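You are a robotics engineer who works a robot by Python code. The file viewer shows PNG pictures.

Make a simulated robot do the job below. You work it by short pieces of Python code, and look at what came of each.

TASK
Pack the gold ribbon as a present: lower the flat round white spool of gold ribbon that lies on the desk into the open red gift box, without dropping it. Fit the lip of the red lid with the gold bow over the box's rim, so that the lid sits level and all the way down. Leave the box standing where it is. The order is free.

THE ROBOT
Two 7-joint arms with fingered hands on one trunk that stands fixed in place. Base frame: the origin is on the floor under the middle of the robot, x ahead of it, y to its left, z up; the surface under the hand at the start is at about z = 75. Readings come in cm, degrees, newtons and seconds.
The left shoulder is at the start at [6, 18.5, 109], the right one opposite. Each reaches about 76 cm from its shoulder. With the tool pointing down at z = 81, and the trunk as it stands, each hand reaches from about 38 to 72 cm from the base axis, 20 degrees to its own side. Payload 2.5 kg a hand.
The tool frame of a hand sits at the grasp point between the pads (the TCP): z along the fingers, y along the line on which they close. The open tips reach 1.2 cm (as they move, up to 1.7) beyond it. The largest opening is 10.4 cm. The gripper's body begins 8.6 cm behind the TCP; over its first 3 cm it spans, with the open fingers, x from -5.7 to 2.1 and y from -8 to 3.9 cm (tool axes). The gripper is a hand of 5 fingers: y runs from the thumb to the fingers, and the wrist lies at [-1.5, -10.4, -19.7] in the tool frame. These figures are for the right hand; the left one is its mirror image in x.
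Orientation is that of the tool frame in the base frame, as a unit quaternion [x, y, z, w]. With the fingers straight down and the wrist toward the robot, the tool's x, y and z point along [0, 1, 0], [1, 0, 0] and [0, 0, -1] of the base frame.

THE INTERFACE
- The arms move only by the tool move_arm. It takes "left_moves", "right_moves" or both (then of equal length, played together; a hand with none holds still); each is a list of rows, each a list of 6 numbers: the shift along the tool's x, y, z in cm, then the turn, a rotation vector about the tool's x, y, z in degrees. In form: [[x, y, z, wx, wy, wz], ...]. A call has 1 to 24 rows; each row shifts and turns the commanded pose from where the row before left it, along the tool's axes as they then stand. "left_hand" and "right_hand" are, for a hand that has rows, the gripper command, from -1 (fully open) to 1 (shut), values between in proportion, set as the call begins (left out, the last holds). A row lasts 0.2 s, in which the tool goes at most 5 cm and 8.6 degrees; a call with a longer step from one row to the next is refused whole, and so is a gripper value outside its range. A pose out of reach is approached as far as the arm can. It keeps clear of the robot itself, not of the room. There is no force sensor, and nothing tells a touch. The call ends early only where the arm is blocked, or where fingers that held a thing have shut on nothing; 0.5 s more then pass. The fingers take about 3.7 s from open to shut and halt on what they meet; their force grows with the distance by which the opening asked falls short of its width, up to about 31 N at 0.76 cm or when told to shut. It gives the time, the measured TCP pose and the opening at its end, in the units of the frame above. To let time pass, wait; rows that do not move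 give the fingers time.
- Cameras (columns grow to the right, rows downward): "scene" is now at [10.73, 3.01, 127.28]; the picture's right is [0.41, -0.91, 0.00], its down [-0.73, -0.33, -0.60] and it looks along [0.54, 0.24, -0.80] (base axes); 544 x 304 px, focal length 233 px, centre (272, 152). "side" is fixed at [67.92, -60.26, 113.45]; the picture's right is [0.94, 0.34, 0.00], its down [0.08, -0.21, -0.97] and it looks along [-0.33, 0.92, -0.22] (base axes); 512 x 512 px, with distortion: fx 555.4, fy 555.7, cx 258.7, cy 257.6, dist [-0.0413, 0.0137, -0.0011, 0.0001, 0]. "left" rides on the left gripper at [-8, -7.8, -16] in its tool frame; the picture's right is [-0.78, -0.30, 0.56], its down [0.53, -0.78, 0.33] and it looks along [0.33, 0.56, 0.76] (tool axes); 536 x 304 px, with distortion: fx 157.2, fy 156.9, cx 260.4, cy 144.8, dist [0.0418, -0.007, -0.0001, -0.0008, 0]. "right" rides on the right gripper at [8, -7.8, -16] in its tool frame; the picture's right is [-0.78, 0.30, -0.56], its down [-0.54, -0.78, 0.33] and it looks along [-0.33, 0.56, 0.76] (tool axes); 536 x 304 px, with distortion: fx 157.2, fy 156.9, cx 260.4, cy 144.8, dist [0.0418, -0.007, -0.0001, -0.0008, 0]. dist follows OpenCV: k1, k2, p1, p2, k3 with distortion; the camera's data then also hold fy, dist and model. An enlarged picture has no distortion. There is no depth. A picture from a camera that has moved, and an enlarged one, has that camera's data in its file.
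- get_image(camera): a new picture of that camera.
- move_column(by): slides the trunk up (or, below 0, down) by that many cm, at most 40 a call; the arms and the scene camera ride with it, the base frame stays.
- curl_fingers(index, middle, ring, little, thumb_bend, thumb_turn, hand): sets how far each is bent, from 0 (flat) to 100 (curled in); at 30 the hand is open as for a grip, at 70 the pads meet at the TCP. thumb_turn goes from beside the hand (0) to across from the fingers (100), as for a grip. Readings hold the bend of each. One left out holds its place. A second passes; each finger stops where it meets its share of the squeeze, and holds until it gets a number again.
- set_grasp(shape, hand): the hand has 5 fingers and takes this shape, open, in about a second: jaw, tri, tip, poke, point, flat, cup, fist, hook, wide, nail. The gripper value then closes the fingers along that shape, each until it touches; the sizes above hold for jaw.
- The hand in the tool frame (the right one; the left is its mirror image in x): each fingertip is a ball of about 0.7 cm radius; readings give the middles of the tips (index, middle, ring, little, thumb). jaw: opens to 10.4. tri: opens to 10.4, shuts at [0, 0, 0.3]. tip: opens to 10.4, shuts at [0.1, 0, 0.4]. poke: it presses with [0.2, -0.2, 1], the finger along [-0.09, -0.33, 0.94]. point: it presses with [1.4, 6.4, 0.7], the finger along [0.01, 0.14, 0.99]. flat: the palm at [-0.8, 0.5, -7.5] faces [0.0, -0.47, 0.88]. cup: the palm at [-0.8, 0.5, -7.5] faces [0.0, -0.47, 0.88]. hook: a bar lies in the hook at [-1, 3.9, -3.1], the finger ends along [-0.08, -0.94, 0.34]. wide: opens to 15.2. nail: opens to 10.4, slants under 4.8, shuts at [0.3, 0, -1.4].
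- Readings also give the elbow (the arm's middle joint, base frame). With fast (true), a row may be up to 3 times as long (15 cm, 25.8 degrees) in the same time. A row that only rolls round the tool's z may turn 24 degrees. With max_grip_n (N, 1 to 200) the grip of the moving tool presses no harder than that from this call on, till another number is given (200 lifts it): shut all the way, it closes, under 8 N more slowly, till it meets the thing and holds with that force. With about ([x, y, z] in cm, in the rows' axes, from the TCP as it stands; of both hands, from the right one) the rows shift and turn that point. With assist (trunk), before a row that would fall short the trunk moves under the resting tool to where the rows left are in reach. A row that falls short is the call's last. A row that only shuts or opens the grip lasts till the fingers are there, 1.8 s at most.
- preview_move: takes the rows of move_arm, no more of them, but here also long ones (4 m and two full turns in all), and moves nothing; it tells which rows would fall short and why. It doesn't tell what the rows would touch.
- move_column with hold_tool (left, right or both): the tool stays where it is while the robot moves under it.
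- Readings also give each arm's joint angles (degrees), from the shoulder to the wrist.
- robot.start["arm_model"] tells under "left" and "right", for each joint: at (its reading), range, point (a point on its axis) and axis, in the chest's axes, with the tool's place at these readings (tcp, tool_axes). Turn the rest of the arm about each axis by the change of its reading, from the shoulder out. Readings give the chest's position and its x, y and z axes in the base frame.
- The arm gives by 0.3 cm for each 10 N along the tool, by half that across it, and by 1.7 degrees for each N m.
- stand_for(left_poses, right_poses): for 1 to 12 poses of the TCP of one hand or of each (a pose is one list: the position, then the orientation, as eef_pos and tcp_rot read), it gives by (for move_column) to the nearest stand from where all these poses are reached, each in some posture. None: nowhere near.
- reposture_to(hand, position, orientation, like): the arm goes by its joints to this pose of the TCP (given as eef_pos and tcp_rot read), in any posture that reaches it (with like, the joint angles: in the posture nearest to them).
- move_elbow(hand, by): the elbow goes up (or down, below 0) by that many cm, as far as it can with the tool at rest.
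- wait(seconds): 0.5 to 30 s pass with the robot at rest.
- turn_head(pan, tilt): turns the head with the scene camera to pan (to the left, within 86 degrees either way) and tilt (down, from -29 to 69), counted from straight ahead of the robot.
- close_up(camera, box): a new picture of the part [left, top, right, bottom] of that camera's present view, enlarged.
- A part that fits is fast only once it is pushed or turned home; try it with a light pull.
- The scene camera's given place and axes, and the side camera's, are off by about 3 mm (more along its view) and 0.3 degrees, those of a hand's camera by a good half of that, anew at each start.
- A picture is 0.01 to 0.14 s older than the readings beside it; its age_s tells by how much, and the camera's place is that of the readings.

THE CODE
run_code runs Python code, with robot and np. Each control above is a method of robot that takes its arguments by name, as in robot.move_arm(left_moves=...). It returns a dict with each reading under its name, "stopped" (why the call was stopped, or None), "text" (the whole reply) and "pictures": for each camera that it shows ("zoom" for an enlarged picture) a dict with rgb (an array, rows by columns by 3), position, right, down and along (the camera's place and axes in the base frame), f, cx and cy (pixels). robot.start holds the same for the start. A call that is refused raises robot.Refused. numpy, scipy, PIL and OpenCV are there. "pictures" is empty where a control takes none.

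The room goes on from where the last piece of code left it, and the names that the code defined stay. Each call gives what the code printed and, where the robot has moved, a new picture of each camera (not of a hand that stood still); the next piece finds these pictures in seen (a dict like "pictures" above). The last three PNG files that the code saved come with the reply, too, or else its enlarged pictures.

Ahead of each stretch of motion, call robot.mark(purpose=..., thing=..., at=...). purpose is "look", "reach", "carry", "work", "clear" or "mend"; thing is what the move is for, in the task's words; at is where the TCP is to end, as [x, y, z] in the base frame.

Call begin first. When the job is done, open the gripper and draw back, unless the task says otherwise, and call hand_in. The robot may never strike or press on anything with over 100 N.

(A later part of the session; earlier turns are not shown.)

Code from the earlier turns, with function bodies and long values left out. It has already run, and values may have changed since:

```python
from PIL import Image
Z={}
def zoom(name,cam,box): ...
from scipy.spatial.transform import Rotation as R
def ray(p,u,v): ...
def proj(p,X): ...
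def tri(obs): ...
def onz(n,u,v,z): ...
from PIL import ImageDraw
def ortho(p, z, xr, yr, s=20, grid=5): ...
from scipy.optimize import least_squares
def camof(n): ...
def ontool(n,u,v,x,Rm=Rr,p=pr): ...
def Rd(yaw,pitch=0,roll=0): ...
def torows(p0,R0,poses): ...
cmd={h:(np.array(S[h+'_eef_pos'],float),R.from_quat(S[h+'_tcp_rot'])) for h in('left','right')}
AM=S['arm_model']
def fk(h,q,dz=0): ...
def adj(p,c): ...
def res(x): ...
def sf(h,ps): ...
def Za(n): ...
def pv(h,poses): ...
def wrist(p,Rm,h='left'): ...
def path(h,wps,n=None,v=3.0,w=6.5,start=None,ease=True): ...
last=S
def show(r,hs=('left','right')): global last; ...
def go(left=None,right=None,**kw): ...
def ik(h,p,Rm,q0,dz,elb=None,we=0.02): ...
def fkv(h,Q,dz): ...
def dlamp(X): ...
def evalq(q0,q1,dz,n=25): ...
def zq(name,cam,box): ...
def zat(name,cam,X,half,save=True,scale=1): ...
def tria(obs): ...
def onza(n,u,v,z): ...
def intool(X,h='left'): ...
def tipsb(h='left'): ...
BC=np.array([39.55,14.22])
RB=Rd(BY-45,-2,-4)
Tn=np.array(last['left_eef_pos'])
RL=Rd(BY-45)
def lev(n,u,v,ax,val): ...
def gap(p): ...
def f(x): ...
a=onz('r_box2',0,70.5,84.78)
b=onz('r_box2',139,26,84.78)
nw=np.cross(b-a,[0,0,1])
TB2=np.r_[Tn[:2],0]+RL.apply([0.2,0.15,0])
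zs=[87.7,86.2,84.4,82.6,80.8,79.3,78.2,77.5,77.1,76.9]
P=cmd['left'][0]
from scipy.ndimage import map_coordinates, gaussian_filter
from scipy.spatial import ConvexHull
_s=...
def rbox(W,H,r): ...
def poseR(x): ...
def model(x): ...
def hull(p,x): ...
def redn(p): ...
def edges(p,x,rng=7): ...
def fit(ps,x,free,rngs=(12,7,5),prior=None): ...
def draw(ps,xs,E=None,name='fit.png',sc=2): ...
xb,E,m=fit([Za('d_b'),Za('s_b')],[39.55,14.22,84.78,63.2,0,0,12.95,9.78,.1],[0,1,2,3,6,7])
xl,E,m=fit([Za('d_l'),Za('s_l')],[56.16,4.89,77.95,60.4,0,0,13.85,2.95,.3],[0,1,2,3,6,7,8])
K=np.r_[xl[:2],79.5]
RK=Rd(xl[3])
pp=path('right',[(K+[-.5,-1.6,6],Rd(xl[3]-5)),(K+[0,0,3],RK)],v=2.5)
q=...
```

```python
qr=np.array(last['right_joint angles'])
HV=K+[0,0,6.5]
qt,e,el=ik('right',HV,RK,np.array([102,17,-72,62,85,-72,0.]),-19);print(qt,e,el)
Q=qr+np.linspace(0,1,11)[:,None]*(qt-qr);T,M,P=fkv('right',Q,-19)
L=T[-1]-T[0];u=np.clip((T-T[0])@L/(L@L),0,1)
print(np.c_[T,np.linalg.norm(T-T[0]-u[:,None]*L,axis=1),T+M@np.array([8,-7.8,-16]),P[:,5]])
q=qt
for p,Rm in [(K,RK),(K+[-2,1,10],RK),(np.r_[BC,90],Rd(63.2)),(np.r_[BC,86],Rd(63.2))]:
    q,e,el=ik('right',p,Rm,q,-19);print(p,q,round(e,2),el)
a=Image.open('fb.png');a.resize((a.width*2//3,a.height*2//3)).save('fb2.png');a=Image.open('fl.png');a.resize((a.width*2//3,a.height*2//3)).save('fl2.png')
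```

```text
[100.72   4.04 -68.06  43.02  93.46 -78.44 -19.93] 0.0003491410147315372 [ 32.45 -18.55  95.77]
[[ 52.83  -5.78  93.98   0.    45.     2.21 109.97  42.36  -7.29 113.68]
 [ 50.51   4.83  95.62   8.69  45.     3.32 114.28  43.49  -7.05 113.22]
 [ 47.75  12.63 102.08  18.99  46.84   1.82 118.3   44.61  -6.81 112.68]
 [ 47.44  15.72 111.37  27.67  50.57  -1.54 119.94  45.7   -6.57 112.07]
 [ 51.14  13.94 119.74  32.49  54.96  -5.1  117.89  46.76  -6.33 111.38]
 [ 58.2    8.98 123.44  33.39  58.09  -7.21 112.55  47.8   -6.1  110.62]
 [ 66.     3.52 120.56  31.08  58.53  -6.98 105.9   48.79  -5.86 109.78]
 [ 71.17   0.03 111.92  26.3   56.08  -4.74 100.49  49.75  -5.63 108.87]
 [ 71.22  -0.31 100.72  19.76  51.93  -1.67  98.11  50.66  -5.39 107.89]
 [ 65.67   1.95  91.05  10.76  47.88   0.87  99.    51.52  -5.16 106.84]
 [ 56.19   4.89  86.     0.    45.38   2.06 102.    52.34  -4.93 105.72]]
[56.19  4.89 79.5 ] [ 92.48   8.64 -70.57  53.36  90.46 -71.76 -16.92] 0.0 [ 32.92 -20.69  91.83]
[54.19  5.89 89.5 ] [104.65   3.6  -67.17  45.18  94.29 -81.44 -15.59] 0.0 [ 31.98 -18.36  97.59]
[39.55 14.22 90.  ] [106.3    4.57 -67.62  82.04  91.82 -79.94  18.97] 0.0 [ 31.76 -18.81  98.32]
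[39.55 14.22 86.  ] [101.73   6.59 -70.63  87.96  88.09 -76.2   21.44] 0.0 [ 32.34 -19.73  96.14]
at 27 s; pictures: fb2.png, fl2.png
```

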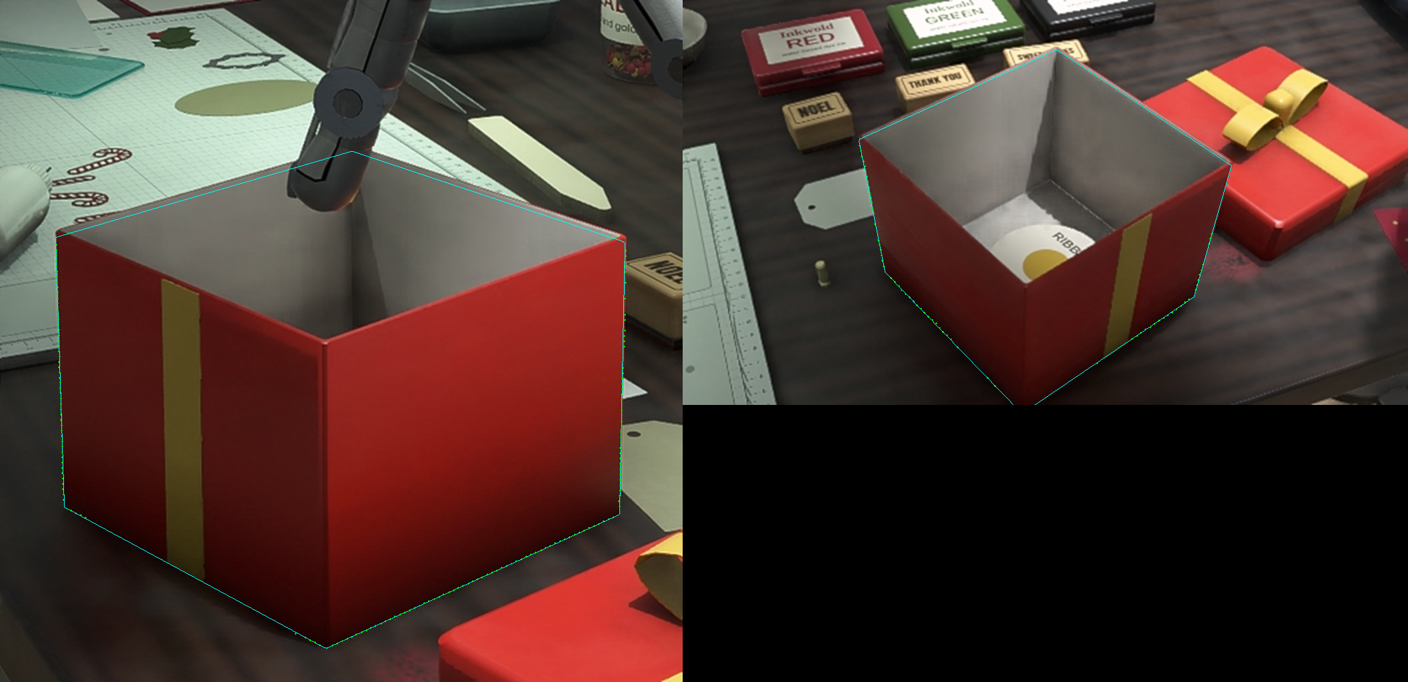

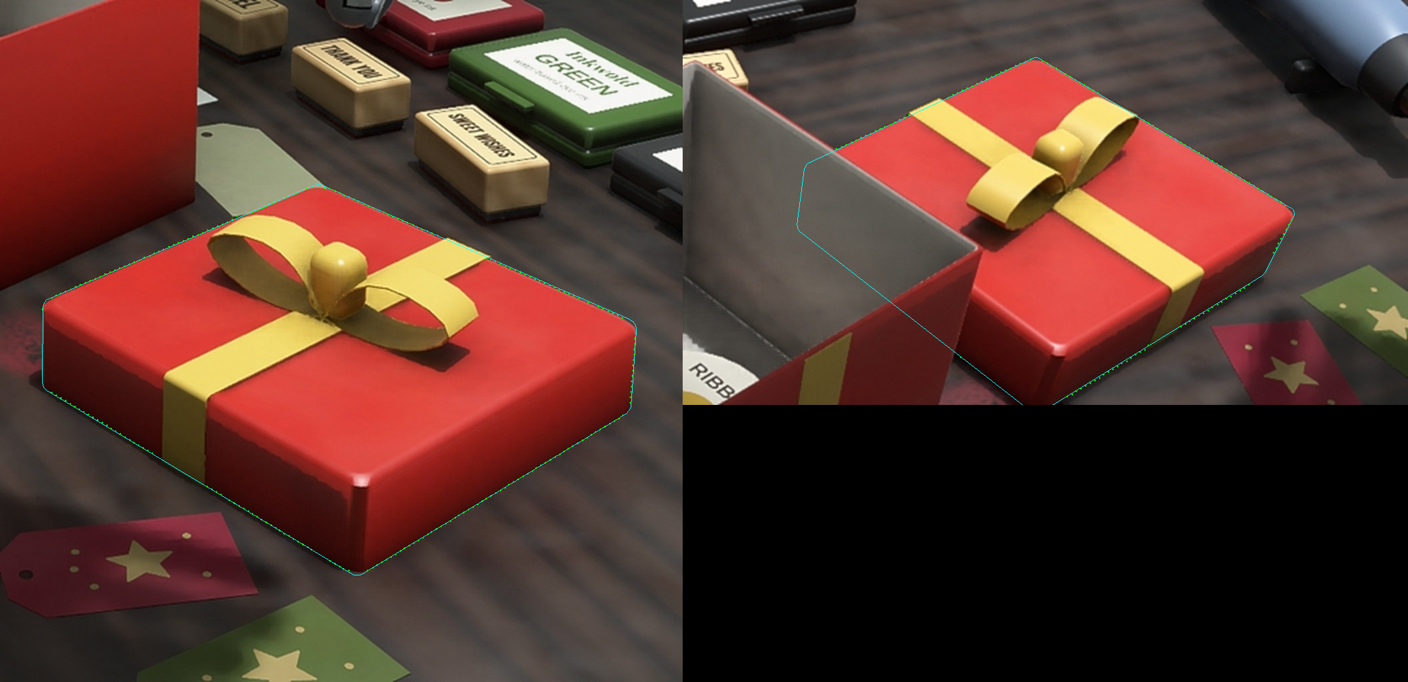

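```python
from scipy.optimize import minimize
hp=np.array([[0,7,1.],[0,-6.8,1],[-5.5,4,-3],[-5.5,-5,-10],[2,-5,-10],[9.5,-8.5,-16],[-1.5,-14,-17]])
def ev(qt,n=21):
    Q=qr+np.linspace(0,1,n)[:,None]*(qt-qr);T,M,P=fkv('right',Q,-19)
    L=T[-1]-T[0];u=np.clip((T-T[0])@L/(L@L),0,1);dev=np.linalg.norm(T-T[0]-u[:,None]*L,axis=1).max()
    H=T[:,None]+np.einsum('nij,kj->nki',M,hp)
    ln=np.linalg.norm(np.diff(T,axis=0),axis=1).sum()
    rest=np.linalg.norm(T[-1]-(K+[0,0,3]));ang=np.degrees((R.from_matrix(M[-1]).inv()*RK).magnitude())
    return dev,ln,rest,ang,H[...,2].min(),T,M,P
def cost(qt):
    dev,ln,rest,ang,low,T,M,P=ev(qt)
    return ln+rest+.25*ang+20*max(0,dev-18)**2+20*max(0,87-low)**2+5*max(0,qt[5]+22)**2+5*max(0,88-P[:,3,2].min())**2+5*max(0,P[-1,3,1]+18)**2+5*max(0,35-qt[3])**2
lo,hi=np.array(AM['right']['range']).T
sols=[]
for q0 in ([92,10,-80,60,60,-30,0],[100,10,-100,70,90,-30,-20],[90,20,-80,70,30,-30,30]):
    s=minimize(cost,np.array(q0,float),method='L-BFGS-B',bounds=list(zip(lo+5,hi-5)));sols.append(s.x)
    dev,ln,rest,ang,low,T,M,P=ev(s.x);print(s.x,s.fun,np.array([dev,ln,rest,ang,low]),T[-1],M[-1][:,2],P[-1,[3,5]])
print(ev(qt)[:5])
```

```text
[ 136.46   27.2  -137.85  101.49  -54.    -21.97  165.16] 45.709027143988706 [ 5.84 22.35 10.15 52.78 86.97] [55.51  4.   92.58] [ 0.65  0.47 -0.61] [[ 24.03 -29.65 106.83]
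 [ 41.44 -12.73  97.29]]
[ 136.46   27.2  -137.84  101.49  -54.    -21.97  165.15] 45.70902722234762 [ 5.84 22.35 10.15 52.78 86.97] [55.51  4.   92.59] [ 0.65  0.47 -0.61] [[ 24.03 -29.65 106.83]
 [ 41.44 -12.73  97.29]]
[ 136.46   27.2  -137.85  101.49  -54.    -21.97  165.16] 45.7090271483587 [ 5.84 22.35 10.15 52.78 86.97] [55.51  4.   92.58] [ 0.65  0.47 -0.61] [[ 24.03 -29.65 106.83]
 [ 41.44 -12.73  97.29]]
(np.float64(33.38791501750612), np.float64(105.54951930476102), np.float64(3.499918684162076), np.float64(0.0004589251363638707), np.float64(84.99988299291691))
at 27 s; pictures: none, as the robot has not moved
```

```python
def cost2(qt):
    dev,ln,rest,ang,low,T,M,P=ev(qt)
    Rs=R.from_matrix(M);rot=np.degrees((Rs[:-1].inv()*Rs[1:]).magnitude()).sum()
    return ln+rest+.15*(ang+rot)+wj*(abs(qt[4]-90)+abs(qt[6]+18))+20*max(0,dev-17.5)**2+20*max(0,87-low)**2+5*max(0,qt[5]+30)**2+5*max(0,88-P[:,3,2].min())**2+5*max(0,P[-1,3,1]+18)**2+5*max(0,35-qt[3])**2
sols=[]
for wj in (.02,.08,.2):
    s=minimize(cost2,np.array([115,15,-110,75,20,-35,70.]),method='L-BFGS-B',bounds=list(zip(lo+8,hi-8)));sols.append(s.x)
    dev,ln,rest,ang,low,T,M,P=ev(s.x);Rs=R.from_matrix(M)
    print(s.x,np.array([dev,ln,rest,ang,low,np.degrees((Rs[:-1].inv()*Rs[1:]).magnitude()).sum()]),T[-1],M[-1][:,2],P[-1,[3,5]].ravel())
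    q=s.x
    for p,Rm in path('right',[(K+[0,0,3],RK),(K,RK)],start=(T[-1],Rs[-1]),n=6,ease=False):
        q,e,el=ik('right',p,Rm,q,-19);print('    ',p,q,round(e,2),el)
print('upright ends')
for hv,yw in [((56,4,86),60),((54,1,88),55),((52,0,88),50),((54,-2,88),45)]:
  for q0 in ([115,0,-139,50,20,-60,0],[110,0,-110,50,50,-60,0]):
    q,e,el=ik('right',np.array(hv,float),Rd(yw),np.array(q0,float),-19);print(hv,q,round(e,2),np.array(ev(q)[:5]))
```

```text
[ 137.44   26.21 -139.    104.06  -62.07  -29.95  137.69] [  5.9   22.9   12.04  73.74  86.96 283.72] [54.79  4.92 94.46] [ 0.86  0.4  -0.33] [ 23.88 -29.25 107.25  40.56 -12.18  96.72]
     [55.24  4.91 93.97] [ 138.37   26.07 -133.68   99.85  -61.23  -12.5   147.57] 0.0 [ 23.56 -29.07 107.69]
     [55.6   4.9  92.59] [ 133.93   26.01 -124.58   93.    -55.49    6.56  147.93] 0.0 [ 24.78 -28.86 106.52]
     [55.88  4.9  90.45] [ 130.66   22.1  -120.97   84.01  -48.69   21.33  148.79] 0.0 [ 26.13 -27.07 105.94]
     [56.07  4.89 87.66] [ 126.56   16.54 -119.61   72.88  -42.87   34.77  150.01] 0.0 [ 27.77 -24.52 104.92]
     [56.17  4.89 84.36] [ 120.77    9.64 -119.3    58.79  -38.09   48.29  150.98] 0.0 [ 29.62 -21.3  102.93]
     [56.19  4.89 79.5 ] [ 114.79    6.44 -120.68   53.37  -37.07   51.09  151.35] 0.0 [ 30.96 -19.82 100.41]
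[ 135.64   32.21 -133.6   113.68  -31.77  -29.94  123.93] [  8.91  26.66  10.57  60.86  86.96 300.02] [52.92  3.58 92.46] [ 0.79  0.37 -0.49] [ 23.49 -31.66 105.92  37.18 -11.99  95.63]
     [53.97  4.   92.04] [ 139.83   27.31 -134.63  105.92  -24.74  -14.97  128.87] 0.0 [ 22.97 -29.62 107.92]
     [54.84  4.35 90.84] [ 140.44   21.99 -135.19   96.36  -20.38    0.12  133.25] 0.0 [ 23.37 -27.3  108.8 ]
     [55.5   4.62 88.99] [ 138.18   16.37 -135.51   85.3   -17.33   15.07  136.59] 0.0 [ 24.59 -24.76 108.65]
     [55.95  4.8  86.6 ] [ 133.66   10.3  -136.02   72.61  -15.03   29.95  139.14] 0.0 [ 26.39 -21.96 107.47]
     [56.16  4.88 83.79] [ 126.86    3.55 -136.92   57.35  -13.42   45.36  141.17] 0.0 [ 28.5  -18.81 105.05]
     [56.19  4.89 79.5 ] [ 121.22    1.16 -138.12   53.36  -13.47   47.4   141.05] 0.0 [ 29.87 -17.71 102.74]
[ 127.78   34.76 -117.9   117.79   14.3   -29.92   55.81] [ 17.51  44.66   8.92  61.98  86.96 282.28] [51.65  3.62 90.08] [ 0.86  0.13 -0.49] [ 24.9  -32.44 103.47  34.57  -9.16  96.79]
     [53.11  4.03 89.79] [ 138.24   25.77 -127.75  108.05   32.86  -17.79   57.3 ] 0.0 [ 23.56 -28.81 107.84]
     [54.31  4.37 88.97] [ 132.66   24.24 -120.81   97.03   84.08  -20.25   11.16] 0.0 [ 25.31 -28.02 106.41]
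     [55.23  4.62 87.64] [ 123.5    22.24 -110.35   84.95  104.07  -33.84   -8.01] 0.0 [ 27.81 -26.99 103.6 ]
     [55.85  4.8  85.83] [ 117.53   17.39 -105.46   71.75  114.6   -45.32  -15.87] 0.0 [ 29.6  -24.73 101.71]
     [56.16  4.88 83.59] [ 112.21   11.14 -102.78   56.86  121.8   -56.42  -20.75] 0.0 [ 31.04 -21.8   99.75]
     [56.19  4.89 79.5 ] [ 107.4     9.41 -103.51   53.36  122.9   -57.08  -21.78] 0.0 [ 31.86 -21.    97.62]
upright ends
(56, 4, 86) [102.26   7.08 -73.28  46.23  98.41 -76.46 -18.87] 0.0 [ 32.67 103.74   3.62   0.42  85.  ]
(56, 4, 86) [101.93   6.97 -72.41  46.23  97.57 -76.82 -18.82] 0.0 [ 32.74 103.97   3.62   0.42  85.  ]
(54, 1, 88) [106.17  16.83 -77.85  60.47 101.11 -75.44  -8.2 ] 0.0 [ 32.24 100.21   7.08   5.42  87.  ]
(54, 1, 88) [105.01  16.56 -75.5   60.47  99.07 -76.6   -7.99] 0.0 [ 32.41 100.78   7.08   5.42  87.  ]
(52, 0, 88) [109.51  22.96 -82.98  72.26 101.68 -72.09   2.65] 0.0 [31.59 96.27  8.47 10.42 87.  ]
(52, 0, 88) [107.32  22.64 -79.26  72.26  98.75 -74.17   3.04] 0.0 [31.82 97.16  8.47 10.42 87.  ]
(54, -2, 88) [109.57  23.42 -83.84  68.77 100.2  -72.25   3.39] 0.0 [31.13 96.47  9.08 15.42 87.  ]
(54, -2, 88) [107.46  23.15 -80.07  68.77  97.22 -74.26   3.71] 0.0 [31.38 97.36  9.08 15.42 87.  ]
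at 27 s; pictures: none, as the robot has not moved
```

```python
HV=K+[0,0,5.5]
qt,e,el=ik('right',HV,RK,np.array([104,10,-80,50,100,-72,-18.]),-19);print(qt,e,el)
def ev2(qa,qb,n=15):
    Q=qa+np.linspace(0,1,n)[:,None]*(qb-qa);T,M,P=fkv('right',Q,-19)
    L=T[-1]-T[0];u=np.clip((T-T[0])@L/(L@L),0,1);dev=np.linalg.norm(T-T[0]-u[:,None]*L,axis=1).max()
    H=T[:,None]+np.einsum('nij,kj->nki',M,hp);Rs=R.from_matrix(M)
    return dev,np.linalg.norm(np.diff(T,axis=0),axis=1).sum(),np.degrees((Rs[:-1].inv()*Rs[1:]).magnitude()).sum(),H,T,M,P
def dbox(X):
    d=R.from_euler('z',-63.1,degrees=True).apply(X.reshape(-1,3)-[39.5,14.2,80]);return np.linalg.norm(np.maximum(np.abs(d)-[6.5,6.5,4.8],0),axis=1).min()
def cost3(q):
    a=ev2(qr,q);b=ev2(q,qt)
    return a[1]+b[1]+.15*(a[2]+b[2])+.08*(np.abs(q-qr).sum()+np.abs(q-qt).sum())+20*max(0,max(a[0],b[0])-16)**2+20*max(0,88-a[3][...,2].min())**2+20*max(0,83.7-b[3][...,2].min())**2+5*max(0,q[5]+25)**2+20*max(0,6-min(dbox(a[3]),dbox(b[3])))**2+5*max(0,90-a[6][:,3,2].min())**2
s=minimize(cost3,sols[2],method='L-BFGS-B',bounds=list(zip(lo+10,hi-10)));qm=s.x;print(qm)
for a in (ev2(qr,qm,9),ev2(qm,qt,7)):
    print(a[:3],dbox(a[3]));print(np.c_[a[4],a[3][:,5],a[3][...,2].min(1),a[6][:,5],a[6][:,3]])
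```

```text
[103.11   6.08 -78.39  45.15 102.7  -73.4  -19.78] 7.421721322076424e-05 [ 32.26 -19.42  96.53]
[105.84  20.1  -91.6   90.12  19.53 -24.98  39.86]
(np.float64(15.890354860763933), np.float64(49.95529096228363), np.float64(286.8485016537196)) 6.467680775468303
[[ 52.83  -5.78  93.98  44.3    3.71 109.97  92.97  42.36  -7.29 113.68  29.78 -25.99 100.55]
 [ 50.71   3.44  93.7   44.97   5.02 113.27  91.82  42.49  -6.42 112.01  29.97 -25.97 100.12]
 [ 47.56  10.91  96.07  47.21   3.98 115.32  92.06  42.56  -5.61 110.29  30.15 -25.95  99.7 ]
 [ 45.42  15.74 100.28  50.67   1.61 114.12  93.88  42.58  -4.86 108.53  30.32 -25.93  99.27]
 [ 45.63  17.87 104.58  53.47  -0.49 109.04  98.54  42.52  -4.17 106.73  30.49 -25.92  98.83]
 [ 48.28  17.91 107.04  53.42  -1.11 101.54 101.54  42.4   -3.56 104.9   30.65 -25.91  98.39]
 [ 52.27  16.67 106.42  49.79   0.16  94.61  94.61  42.21  -3.02 103.04  30.79 -25.91  97.95]
 [ 56.    14.8  102.58  44.12   2.87  90.95  90.95  41.95  -2.55 101.17  30.93 -25.9   97.5 ]
 [ 58.14  12.61  96.3   39.41   6.13  91.23  91.23  41.61  -2.16  99.3   31.06 -25.9   97.06]]
(np.float64(8.353009061247151), np.float64(23.880239393305217), np.float64(79.62580343824837)) 6.467680775468303
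[[ 58.14  12.61  96.3   39.41   6.13  91.23  91.23  41.61  -2.16  99.3   31.06 -25.9   97.06]
 [ 62.14   9.3   95.31  42.04   6.44  92.79  90.95  43.69  -2.14 100.67  31.37 -24.84  97.01]
 [ 64.27   6.32  93.05  43.84   6.24  94.08  89.11  45.66  -2.34 101.92  31.63 -23.76  96.94]
 [ 64.43   4.25  90.16  44.69   5.73  95.33  86.98  47.51  -2.74 103.    31.85 -22.68  96.86]
 [ 62.84   3.4   87.41  44.74   4.98  96.81  85.16  49.24  -3.32 103.84  32.03 -21.59  96.76]
 [ 59.9    3.72  85.52  44.28   3.87  98.73  84.1   50.85  -4.06 104.43  32.16 -20.5   96.65]
 [ 56.19   4.89  85.    43.73   2.19 101.    84.    52.34  -4.93 104.72  32.26 -19.42  96.53]]
at 27 s; pictures: none, as the robot has not moved
```

```python
LP=cmd['left'][0]+cmd['left'][1].apply([[-8,-7.8,-16],[-4,-9,-17],[-1,2,-8],[-1,5,-2],[0,-5,0],[-1,-4,-7]])
def dleft(a):
    H=np.concatenate([a[3].reshape(-1,3),a[4]]);return np.linalg.norm(H[:,None]-LP,axis=2).min()
def cost4(q): return cost3(q)+20*max(0,8-dleft(ev2(qr,q,25)))**2
best=None
for q0 in (qm,sols[1],sols[2],[110,28,-95,85,10,-25,60]):
    s=minimize(cost4,np.array(q0,float),method='L-BFGS-B',bounds=list(zip(lo+10,hi-10)));print(s.x,s.fun)
    if best is None or s.fun<best.fun: best=s
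qm=best.x
for a in (ev2(qr,qm,9),ev2(qm,qt,7)):
    print(a[:3],dbox(a[3]),dleft(a));print(np.c_[a[4],a[3][:,5],a[3][...,2].min(1),a[6][:,5],a[6][:,3]])
```

```text
[ 105.56   20.1  -100.13   88.49   -7.74  -24.95  -19.78] 181.74253896237408
[106.01  23.96 -96.62  96.32   1.45 -24.97 -19.78] 182.52640666123753
[103.11  29.46 -92.16 101.21  13.68 -24.96  39.53] 187.3492916998817
[103.23  20.14 -96.54  88.15  -8.11 -24.95 -19.78] 181.8128514674802
(np.float64(16.01153731027688), np.float64(45.989209714491956), np.float64(210.1086190760926)) 7.8909080746942415 7.989630744233744
[[ 52.83  -5.78  93.98  44.3    3.71 109.97  92.97  42.36  -7.29 113.68  29.78 -25.99 100.55]
 [ 51.88   2.08  92.97  44.43   5.29 111.75  91.6   42.79  -6.36 111.58  29.99 -25.96 100.08]
 [ 49.81   8.96  93.72  45.47   5.3  113.37  91.53  43.15  -5.53 109.4   30.19 -25.93  99.6 ]
 [ 47.96  14.11  96.12  47.74   3.88 113.83  91.17  43.42  -4.8  107.15  30.39 -25.92  99.12]
 [ 47.54  17.15  99.4   50.82   1.51 112.18  92.62  43.59  -4.18 104.84  30.57 -25.91  98.63]
 [ 49.19  17.99 102.37  53.72  -1.12 108.06  95.32  43.67  -3.68 102.48  30.73 -25.9   98.14]
 [ 52.75  16.81 103.73  55.29  -3.41 101.88  98.21  43.65  -3.29 100.09  30.89 -25.91  97.64]
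 [ 57.34  13.87 102.57  54.77  -4.86  94.74  94.74  43.52  -3.02  97.69  31.04 -25.92  97.14]
 [ 61.59   9.51  98.62  52.22  -5.24  87.99  87.99  43.28  -2.87  95.28  31.17 -25.93  96.64]]
(np.float64(12.587044132235379), np.float64(32.995236670096205), np.float64(136.9514621385682)) 9.606017597910052 20.169218139778657
[[ 61.59   9.51  98.62  52.22  -5.24  87.99  87.99  43.28  -2.87  95.28  31.17 -25.93  96.64]
 [ 66.1    4.97  98.3   51.48  -4.6   87.68  87.68  45.09  -2.62  97.37  31.46 -24.85  96.66]
 [ 68.5    1.11  95.67  50.    -3.17  88.04  88.04  46.76  -2.63  99.35  31.71 -23.76  96.66]
 [ 68.45  -1.01  91.63  48.11  -1.22  89.49  89.49  48.3   -2.89 101.14  31.91 -22.67  96.65]
 [ 66.03  -0.84  87.57  46.18   0.74  92.24  86.79  49.74  -3.38 102.68  32.07 -21.58  96.62]
 [ 61.68   1.43  84.98  44.6    2.08  96.22  83.98  51.08  -4.07 103.89  32.18 -20.5   96.58]
 [ 56.19   4.89  85.    43.73   2.19 101.    84.    52.34  -4.93 104.72  32.26 -19.42  96.53]]
at 27 s; pictures: none, as the robot has not moved
```

```python
robot.mark(purpose='reach',thing='red lid with the gold bow',at=list(map(float,K)))
robot.set_grasp(shape='tri',hand='right')
Tm,Mm,_=fk('right',qm,-19);Rm_=R.from_matrix(Mm)
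fl=lambda a:[float(v) for v in a]
r=robot.reposture_to(hand='right',position=fl(Tm),orientation=fl(Rm_.as_quat()),like=fl(qm));cmd['right']=(Tm,Rm_);show(r,['right'])
if r['stopped'] is None and r['right_joint angles'][5]<0:
    r=robot.reposture_to(hand='right',position=fl(HV),orientation=fl(RK.as_quat()),like=fl(qt));cmd['right']=(HV,RK);show(r,['right'])
    zat('d_l','side',[56.2,4.9,80],90);zat('s_l','scene',[56.2,4.9,79],45,scale=2);zat('r_l','right',[56.2,4.9,78],70,scale=2)
```

```text
Traceback (most recent call last):
  File "code35", line 6, in <module>
    r=robot.reposture_to(hand='right',position=fl(Tm),orientation=fl(Rm_.as_quat()),like=fl(qm));cmd['right']=(Tm,Rm_);show(r,['right'])
Refused: it found no way there; nothing moved
at 28 s; pictures: scene, side
```

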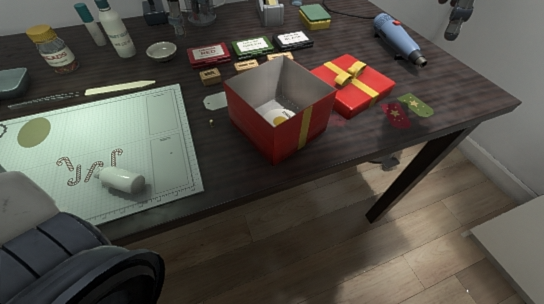

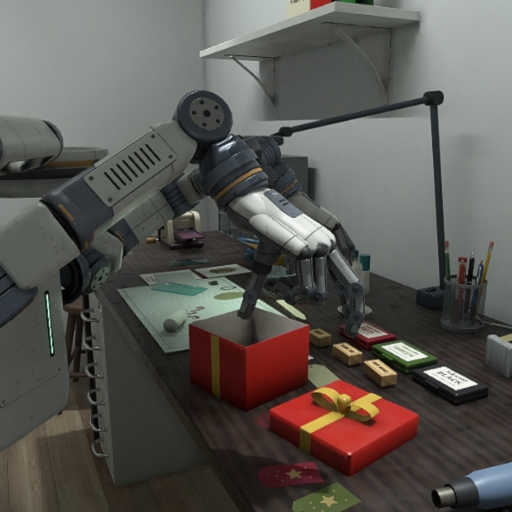

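```python
def cost5(q,dl): return cost3(q)+20*max(0,dl-dleft(ev2(qr,q,25)))**2
cands=[]
for dl in (11,14):
  best=None
  for q0 in (qm,sols[1],[110,35,-95,80,0,-25,20]):
    s=minimize(cost5,np.array(q0,float),args=(dl,),method='L-BFGS-B',bounds=list(zip(lo+10,hi-10)))
    if best is None or s.fun<best.fun: best=s
  q=best.x;cands.append(q);print(dl,q,best.fun)
  for a in (ev2(qr,q,9),ev2(q,qt,7)):
    print(a[:3],dbox(a[3]),dleft(a));print(np.c_[a[4],a[3][:,5],a[3][...,2].min(1),a[6][:,5],a[6][:,3]])
```

```text
11 [ 108.98   29.18 -107.87   95.49  -17.17  -24.95  -19.78] 183.2411034051861
(np.float64(15.992982692855035), np.float64(40.96647456002375), np.float64(199.3576508385567)) 7.420717369860577 11.305425697660374
[[ 52.83  -5.78  93.98  44.3    3.71 109.97  92.97  42.36  -7.29 113.68  29.78 -25.99 100.55]
 [ 52.39   0.98  92.86  44.61   4.77 111.4   91.63  42.75  -6.85 111.46  29.79 -26.46 100.17]
 [ 50.91   6.95  93.09  45.64   4.37 112.69  91.14  43.09  -6.55 109.11  29.78 -26.95  99.78]
 [ 49.47  11.46  94.69  47.71   2.51 113.    90.26  43.37  -6.41 106.67  29.76 -27.44  99.39]
 [ 49.12  14.08  97.17  50.53  -0.46 111.5   90.73  43.55  -6.43 104.13  29.72 -27.94  99.  ]
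 [ 50.49  14.58  99.6   53.28  -3.98 107.74  92.48  43.63  -6.61 101.53  29.66 -28.45  98.6 ]
 [ 53.56  12.95 100.92  54.93  -7.44 101.94  94.74  43.57  -6.96  98.9   29.58 -28.96  98.2 ]
 [ 57.62   9.31 100.26  54.73 -10.24  94.97  94.97  43.37  -7.45  96.25  29.49 -29.48  97.79]
 [ 61.5    3.93  97.25  52.59 -11.99  87.99  87.99  43.    -8.09  93.61  29.37 -30.    97.39]]
(np.float64(12.892053931822254), np.float64(35.346512636010985), np.float64(147.40865267419306)) 10.806775425165815 22.812019564164654
[[ 61.5    3.93  97.25  52.59 -11.99  87.99  87.99  43.    -8.09  93.61  29.37 -30.    97.39]
 [ 66.26  -0.23  98.34  52.3  -10.65  87.63  87.63  45.04  -6.92  96.11  30.14 -28.29  97.37]
 [ 68.97  -3.77  96.57  51.05  -8.18  87.76  87.76  46.81  -5.99  98.52  30.8  -26.54  97.3 ]
 [ 69.23  -5.33  92.67  49.12  -4.92  88.97  88.97  48.36  -5.34 100.71  31.34 -24.78  97.17]
 [ 66.91  -4.11  88.22  46.92  -1.53  91.66  87.24  49.77  -4.97 102.56  31.76 -22.99  97.  ]
 [ 62.31  -0.29  85.13  44.94   1.12  95.85  84.02  51.09  -4.85 103.93  32.07 -21.2   96.78]
 [ 56.19   4.89  85.    43.73   2.19 101.    84.    52.34  -4.93 104.72  32.26 -19.42  96.53]]
14 [ 112.6    34.93 -115.68   99.08  -24.53  -24.93  -19.78] 184.84799821500667
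(np.float64(15.915106730992896), np.float64(37.06022772551147), np.float64(190.99408878779894)) 7.596338969993239 14.352831264541688
[[ 52.83  -5.78  93.98  44.3    3.71 109.97  92.97  42.36  -7.29 113.68  29.78 -25.99 100.55]
 [ 52.83   0.12  92.76  44.83   4.43 111.09  91.64  42.77  -7.16 111.36  29.63 -26.78 100.29]
 [ 51.87   5.35  92.57  45.94   3.74 112.08  90.81  43.15  -7.23 108.87  29.45 -27.58 100.01]
 [ 50.86   9.31  93.51  47.92   1.59 112.22  89.53  43.47  -7.53 106.24  29.25 -28.39  99.72]
 [ 50.68  11.54  95.28  50.56  -1.82 110.77  89.2   43.69  -8.04 103.51  29.01 -29.21  99.42]
 [ 51.94  11.75  97.19  53.15  -6.01 107.26  90.13  43.77  -8.77 100.7   28.74 -30.02  99.11]
 [ 54.65   9.78  98.35  54.74 -10.39 101.79  91.78  43.67  -9.69  97.86  28.43 -30.84  98.78]
 [ 58.22   5.65  97.96  54.61 -14.27  95.02  92.87  43.36 -10.8   95.01  28.09 -31.66  98.45]
 [ 61.62  -0.44  95.62  52.58 -17.13  88.    88.    42.82 -12.06  92.19  27.72 -32.48  98.11]]
(np.float64(11.804910224448225), np.float64(37.63545422188774), np.float64(155.7286679140233)) 12.058086187580573 22.812019564164654
[[ 61.62  -0.44  95.62  52.58 -17.13  88.    88.    42.82 -12.06  92.19  27.72 -32.48  98.11]
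 [ 66.44  -4.23  98.04  52.73 -15.37  87.71  87.71  45.1  -10.19  95.03  28.92 -30.42  98.09]
 [ 69.3   -7.54  97.2   51.78 -12.16  87.69  87.69  46.96  -8.52  97.8   29.95 -28.29  97.97]
 [ 69.77  -8.72  93.58  49.93  -7.86  88.67  88.67  48.51  -7.13 100.33  30.8  -26.1   97.73]
 [ 67.59  -6.71  88.82  47.57  -3.3   91.24  87.66  49.87  -6.09 102.44  31.47 -23.88  97.41]
 [ 62.83  -1.67  85.27  45.26   0.41  95.54  84.06  51.12  -5.38 103.96  31.96 -21.65  97.  ]
 [ 56.19   4.89  85.    43.73   2.19 101.    84.    52.34  -4.93 104.72  32.26 -19.42  96.53]]
at 28 s; pictures: none, as the robot has not moved
```

```python
qm=cands[1]
Tm,Mm,_=fk('right',qm,-19);Rm_=R.from_matrix(Mm)
r=robot.reposture_to(hand='right',position=fl(Tm),orientation=fl(Rm_.as_quat()),like=fl(qm));cmd['right']=(Tm,Rm_);show(r,['right'])
a=ev2(np.array(r['right_joint angles']),qt);print(a[:3],a[3][...,2].min(),dbox(a[3]))
if r['stopped'] is None and r['right_joint angles'][5]<0 and a[3][...,2].min()>82.5 and dbox(a[3])>5:
    r=robot.reposture_to(hand='right',position=fl(HV),orientation=fl(RK.as_quat()),like=fl(qt));cmd['right']=(HV,RK);show(r,['right'])
    zat('d_l','side',[56.2,4.9,80],90);zat('s_l','scene',[56.2,4.9,79],45,scale=2);zat('r_l','right',[56.2,4.9,78],70,scale=2)
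```

```text
Traceback (most recent call last):
  File "code37", line 4, in <module>
    r=robot.reposture_to(hand='right',position=fl(Tm),orientation=fl(Rm_.as_quat()),like=fl(qm));cmd['right']=(Tm,Rm_);show(r,['right'])
Refused: it found no way there; nothing moved
at 28 s; pictures: scene, side
```

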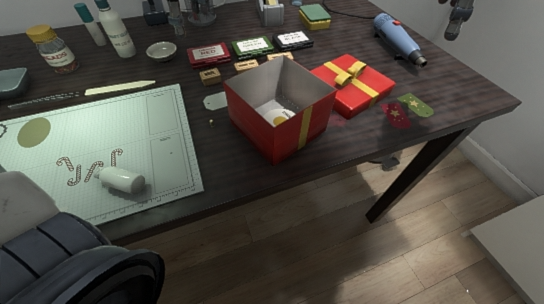

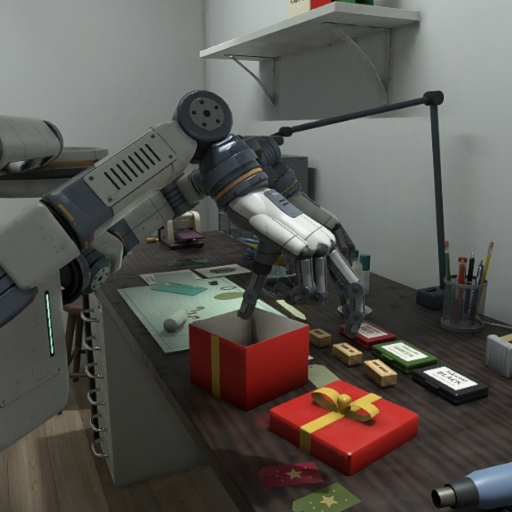

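```python
for yw,pt,ro in [(60.4,0,-15),(60.4,0,-20),(60.4,0,-25),(60.4,0,-30),(60.4,0,-35),(55,0,-15),(55,0,-20),(55,0,-25),(50,0,-15),(50,0,-20)]:
    Rm=Rd(yw,pt,ro);R2=Rd(yw+2.7,pt,ro)
    pp=path('right',[(K+[-.5,-1.6,6],Rd(yw-5,pt,ro)),(K+[0,0,3],Rm)],v=2.5)
    q=qr
    for p,Rq in pp[::3]+[(K,Rm)]: q,e,el=ik('right',p,Rq,q,-19)
    q2,e2,el2=ik('right',K+[-2,1,10],Rm,q,-19)
    print(yw,pt,ro,q,round(e,2),round(e2,2),pv('right',pp+[(K,Rm),(K+[-1.5,1,11],Rm),(np.r_[BC,91],R2),(np.r_[BC,86],R2)])[:140])
```

```text
60.4 0 -15 [ 111.57   15.04 -104.97   79.93  -90.01   47.91 -172.  ] 2.72 3.77 right hand would fall short: row 10, 11, 12, 13, 14, 15, 16, 17 (row 10: joint 7 at its end (1 is at the shoulder); short by 0.7 cm and 3.0 
60.4 0 -20 [ 115.01   13.33 -109.94   80.37  -90.01   44.97 -172.  ] 1.68 3.06 right hand would fall short: row 11, 12, 13, 14, 15, 16, 17 (row 11: joint 7 at its end (1 is at the shoulder); short by 1.6 cm and 6.0 degr
60.4 0 -25 [ 118.18   11.3  -114.53   80.55  -90.01   42.33 -172.  ] 0.59 2.27 right hand would fall short: row 11, 12, 13, 14, 15, 16, 17 (row 11: joint 7 at its end (1 is at the shoulder); short by 0.5 cm and 2.0 degr
60.4 0 -30 [ 118.71   10.57 -115.02   82.31  -96.05   42.87 -168.77] 0.0 1.43 right hand would fall short: row 14, 15, 17, 18 (row 14: joint 7 at its end (1 is at the shoulder); short by 0.4 cm and 1.0 degrees; another
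60.4 0 -35 [ 103.3    14.15  -94.14   85.68 -117.67   59.68 -169.97] 0.0 0.52 right hand would fall short: row 17 (row 17: joint 7 at its end (1 is at the shoulder); short by 3.6 cm and 0.0 degrees; another posture of 
55 0 -15 [ 109.88   13.28 -102.18   75.19  -90.01   52.16 -172.  ] 1.07 2.09 right hand would fall short: row 10, 11, 12, 13, 14, 15, 16 (row 10: joint 7 at its end (1 is at the shoulder); short by 0.3 cm and 1.0 degr
55 0 -20 [ 113.02   11.53 -106.81   75.47  -90.02   49.92 -172.  ] 0.13 1.46 right hand would fall short: row 11, 12, 13, 15 (row 11: joint 7 at its end (1 is at the shoulder); short by 0.5 cm and 1.0 degrees; another
55 0 -25 [ 109.47   12.05 -101.25   78.46 -101.49   54.86 -168.53] 0.0 0.79 right hand would fall short: row 15 (row 15: joint 7 at its end (1 is at the shoulder); short by 6.0 cm and 0.0 degrees; another posture of 
50 0 -15 [  96.96   11.7   -81.3    71.87 -106.72   67.45 -172.  ] 0.0 0.6 right hand would fall short: row 14 (row 14: joint 7 at its end (1 is at the shoulder); short by 6.0 cm and 0.0 degrees; another posture of 
50 0 -20 [  96.15   11.21  -80.75   75.02 -113.19   69.41 -169.93] 0.0 0.06 right hand would fall short: row 14 (row 14: joint 7 at its end (1 is at the shoulder); short by 2.6 cm and 0.0 degrees; another posture of
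at 28 s; pictures: scene, side
```

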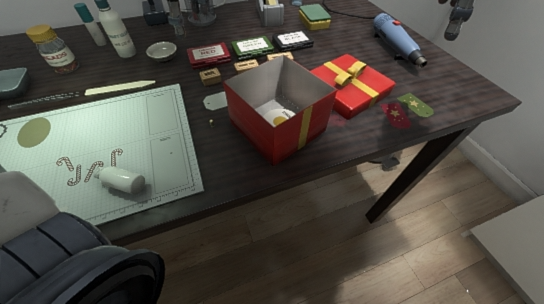

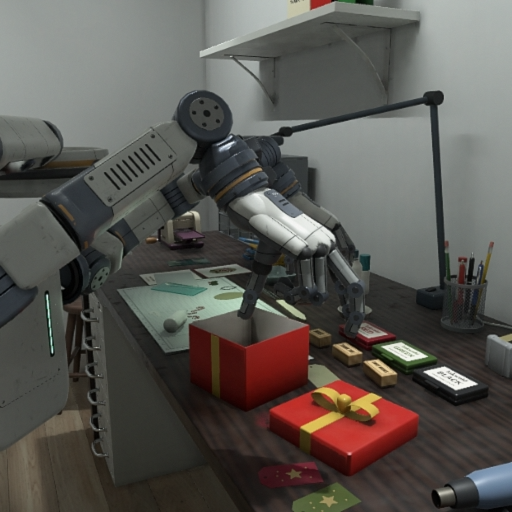

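```python
HV=K+[0,0,4.0]
qt,e,el=ik('right',HV,RK,np.array([104,10,-80,50,100,-72,-18.]),-19)
def bez(c,n):
    t=np.linspace(0,1,n)[:,None];return (1-t)**3*qr+3*t*(1-t)**2*c[:7]+3*t*t*(1-t)*c[7:]+t**3*qt
def evb(c,n=41):
    Q=bez(c,n);T,M,P=fkv('right',Q,-19);H=T[:,None]+np.einsum('nij,kj->nki',M,hp);Rs=R.from_matrix(M)
    return Q,np.linalg.norm(np.diff(T,axis=0),axis=1),np.degrees((Rs[:-1].inv()*Rs[1:]).magnitude()),H,T,M,P
def costb(c):
    a=evb(c);Q,dl,dr,H,T,M,P=a;n=len(Q)
    zmin=np.minimum(88,82.4+np.linspace(1,0,n)*30)
    sing=np.sqrt(Q[:,5]**2+(.5*np.maximum(0,90-np.abs(Q[:,4])))**2)
    pen=(np.maximum(0,zmin[:,None]-H[...,2])**2).sum()+(np.maximum(0,89-H[:,5:,2])**2).sum()+max(0,7-dbox(H))**2+max(0,12-dleft(a))**2+(np.maximum(0,lo+12-Q)**2).sum()+(np.maximum(0,Q-hi+12)**2).sum()+.2*(np.maximum(0,33-sing)**2).sum()+(np.maximum(0,40-Q[:,3])**2).sum()
    return dl.sum()+.3*dr.sum()+.1*np.linalg.norm(np.diff(Q,axis=0),axis=1).sum()+3*pen
s=minimize(costb,np.r_[cands[1]*.8+qr*.2,cands[1]*.8+qt*.2],method='L-BFGS-B');cb=s.x
a=evb(cb,13);print(s.fun,a[1].sum(),a[2].sum(),dbox(a[3]),dleft(a));print(np.c_[a[0],a[4],a[3][:,5],a[3][...,2].min(1),a[6][:,5]].round(0))
def sampleb(n):
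    Q,dl,dr,H,T,M,P=evb(cb,601);c=np.r_[0,np.cumsum(np.maximum(dl/3.5,dr/8.0))]
    idx=np.searchsorted(c,np.linspace(0,c[-1]-1e-9,n+1)[1:]);return [(T[i],R.from_matrix(M[i])) for i in idx],Q[idx],c[-1]
pp,_,tot=sampleb(20);print(tot)
print(pv('right',pp+[(K,RK),(K+[-1.5,1,11],RK),(np.r_[BC,91],Rd(63.1)),(np.r_[BC,86],Rd(63.1))]))
```

```text
156.63444300450033 22.12788520427258 327.40575849463096 10.203740409709047 21.670690046464504
[[ 113.   20.  -73.   74. -107.   98. -130.   53.   -6.   94.   44.    4.  110.   93.   42.   -7.  114.]
 [ 122.   27.  -94.   75.  -83.   76. -101.   54.   -4.   92.   50.   -1.  112.   90.   44.  -11.  111.]
 [ 129.   32. -111.   80.  -62.   58.  -79.   55.   -2.   93.   54.   -8.  112.   89.   45.  -15.  109.]
 [ 134.   36. -123.   87.  -43.   42.  -62.   55.   -2.   94.   55.  -15.  109.   88.   44.  -17.  106.]
 [ 138.   37. -131.   94.  -26.   27.  -50.   55.   -1.   95.   54.  -19.  104.   88.   43.  -18.  103.]
 [ 139.   38. -135.  101.   -9.   15.  -43.   55.   -1.   95.   52.  -21.   99.   89.   41.  -17.  101.]
 [ 139.   36. -135.  106.    6.    3.  -38.   55.   -0.   95.   49.  -20.   94.   89.   40.  -16.   99.]
 [ 138.   34. -132.  109.   21.   -8.  -35.   56.    0.   94.   46.  -18.   91.   88.   38.  -13.   99.]
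 [ 134.   31. -126.  109.   36.  -19.  -33.   56.    1.   93.   44.  -14.   89.   88.   38.  -10.   99.]
 [ 128.   26. -117.  103.   51.  -30.  -32.   58.    2.   92.   41.  -10.   89.   88.   38.   -6.  100.]
 [ 121.   21. -106.   92.   67.  -43.  -29.   59.    3.   90.   40.   -5.   90.   88.   41.   -3.  102.]
 [ 112.   14.  -93.   74.   84.  -56.  -25.   59.    4.   87.   40.    0.   94.   86.   45.   -2.  104.]
 [ 101.    7.  -79.   48.  102.  -72.  -19.   56.    5.   83.   44.    2.   99.   82.   52.   -5.  103.]]
40.946133937857766
every row is in reach
at 28 s; pictures: scene, side
```

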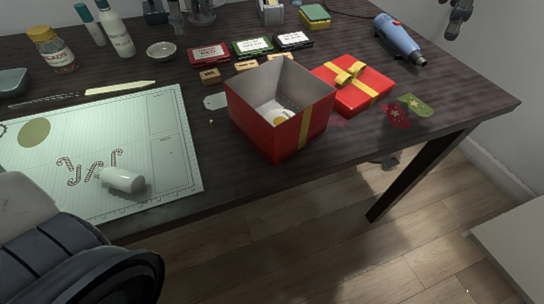

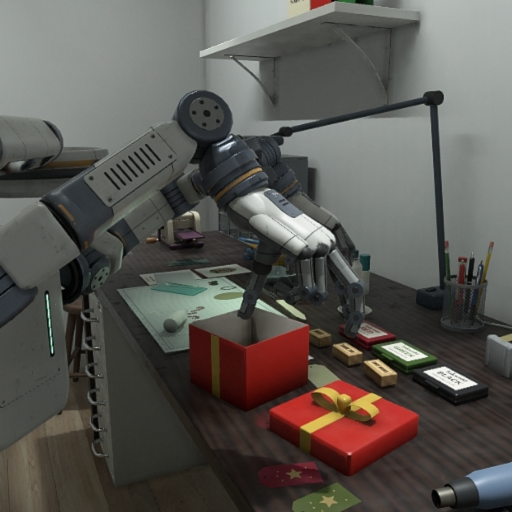

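```python
robot.mark(purpose='reach',thing='red lid with the gold bow',at=list(map(float,K)))
pp,Qp,_=sampleb(42)
go(right=pp[:24],right_hand=1-2*4.0/10.4);print(Qp[23])
t=pv('right',pp[24:]+[(K,RK),(K+[-1.5,1,11],RK),(np.r_[BC,91],Rd(63.1)),(np.r_[BC,86],Rd(63.1))]);print(t)
if last['stopped'] is None and t.startswith('every'):
    go(right=pp[24:])
    zat('d_l','side',[56.2,4.9,80],90);zat('s_l','scene',[56.2,4.9,79],45,scale=2);zat('r_l','right',[56.2,4.9,78],80,scale=2)
```

```text
stopped None t 32.8 chest [-0.02, 0.08, 90.01]
right [55.44, 0.01, 93.85] err [-0.03 -0.16 -0.06] [ 0.2  -0.04  0.09] w 4.02 
  q [70.5, 34.4, -46.0, 109.3, -117.7, 55.9, 54.3] elbow [27.99, -32.59, 83.6] 
  tips [[0.89, 2.71, 0.42], [-0.91, 2.71, 0.44], [-2.5, -0.63, -5.48], [-3.65, -0.81, -6.19], [-0.1, -2.83, 0.31]] [54.0, 55.0, 95.0, 96.0, 55.0, 100.0]
[ 138.14   34.74 -132.61  108.92   17.56   -5.27  -35.41]
every row is in reach
stopped None t 36.9 chest [-0.02, 0.08, 90.06]
right [56.1, 4.89, 83.41] err [-0.09 -0.   -0.09] [ 0.17  0.19 -0.07] w 4.02 
  q [86.7, -1.4, -38.2, 48.3, -117.4, 89.1, 159.0] elbow [32.73, -16.68, 90.01] 
  tips [[0.89, 2.71, 0.42], [-0.91, 2.71, 0.44], [-2.5, -0.63, -5.48], [-3.65, -0.81, -6.19], [-0.1, -2.83, 0.31]] [54.0, 55.0, 95.0, 96.0, 55.0, 100.0]
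at 37 s; pictures: scene, right, side, d_l.png, s_l.png, r_l.png
```

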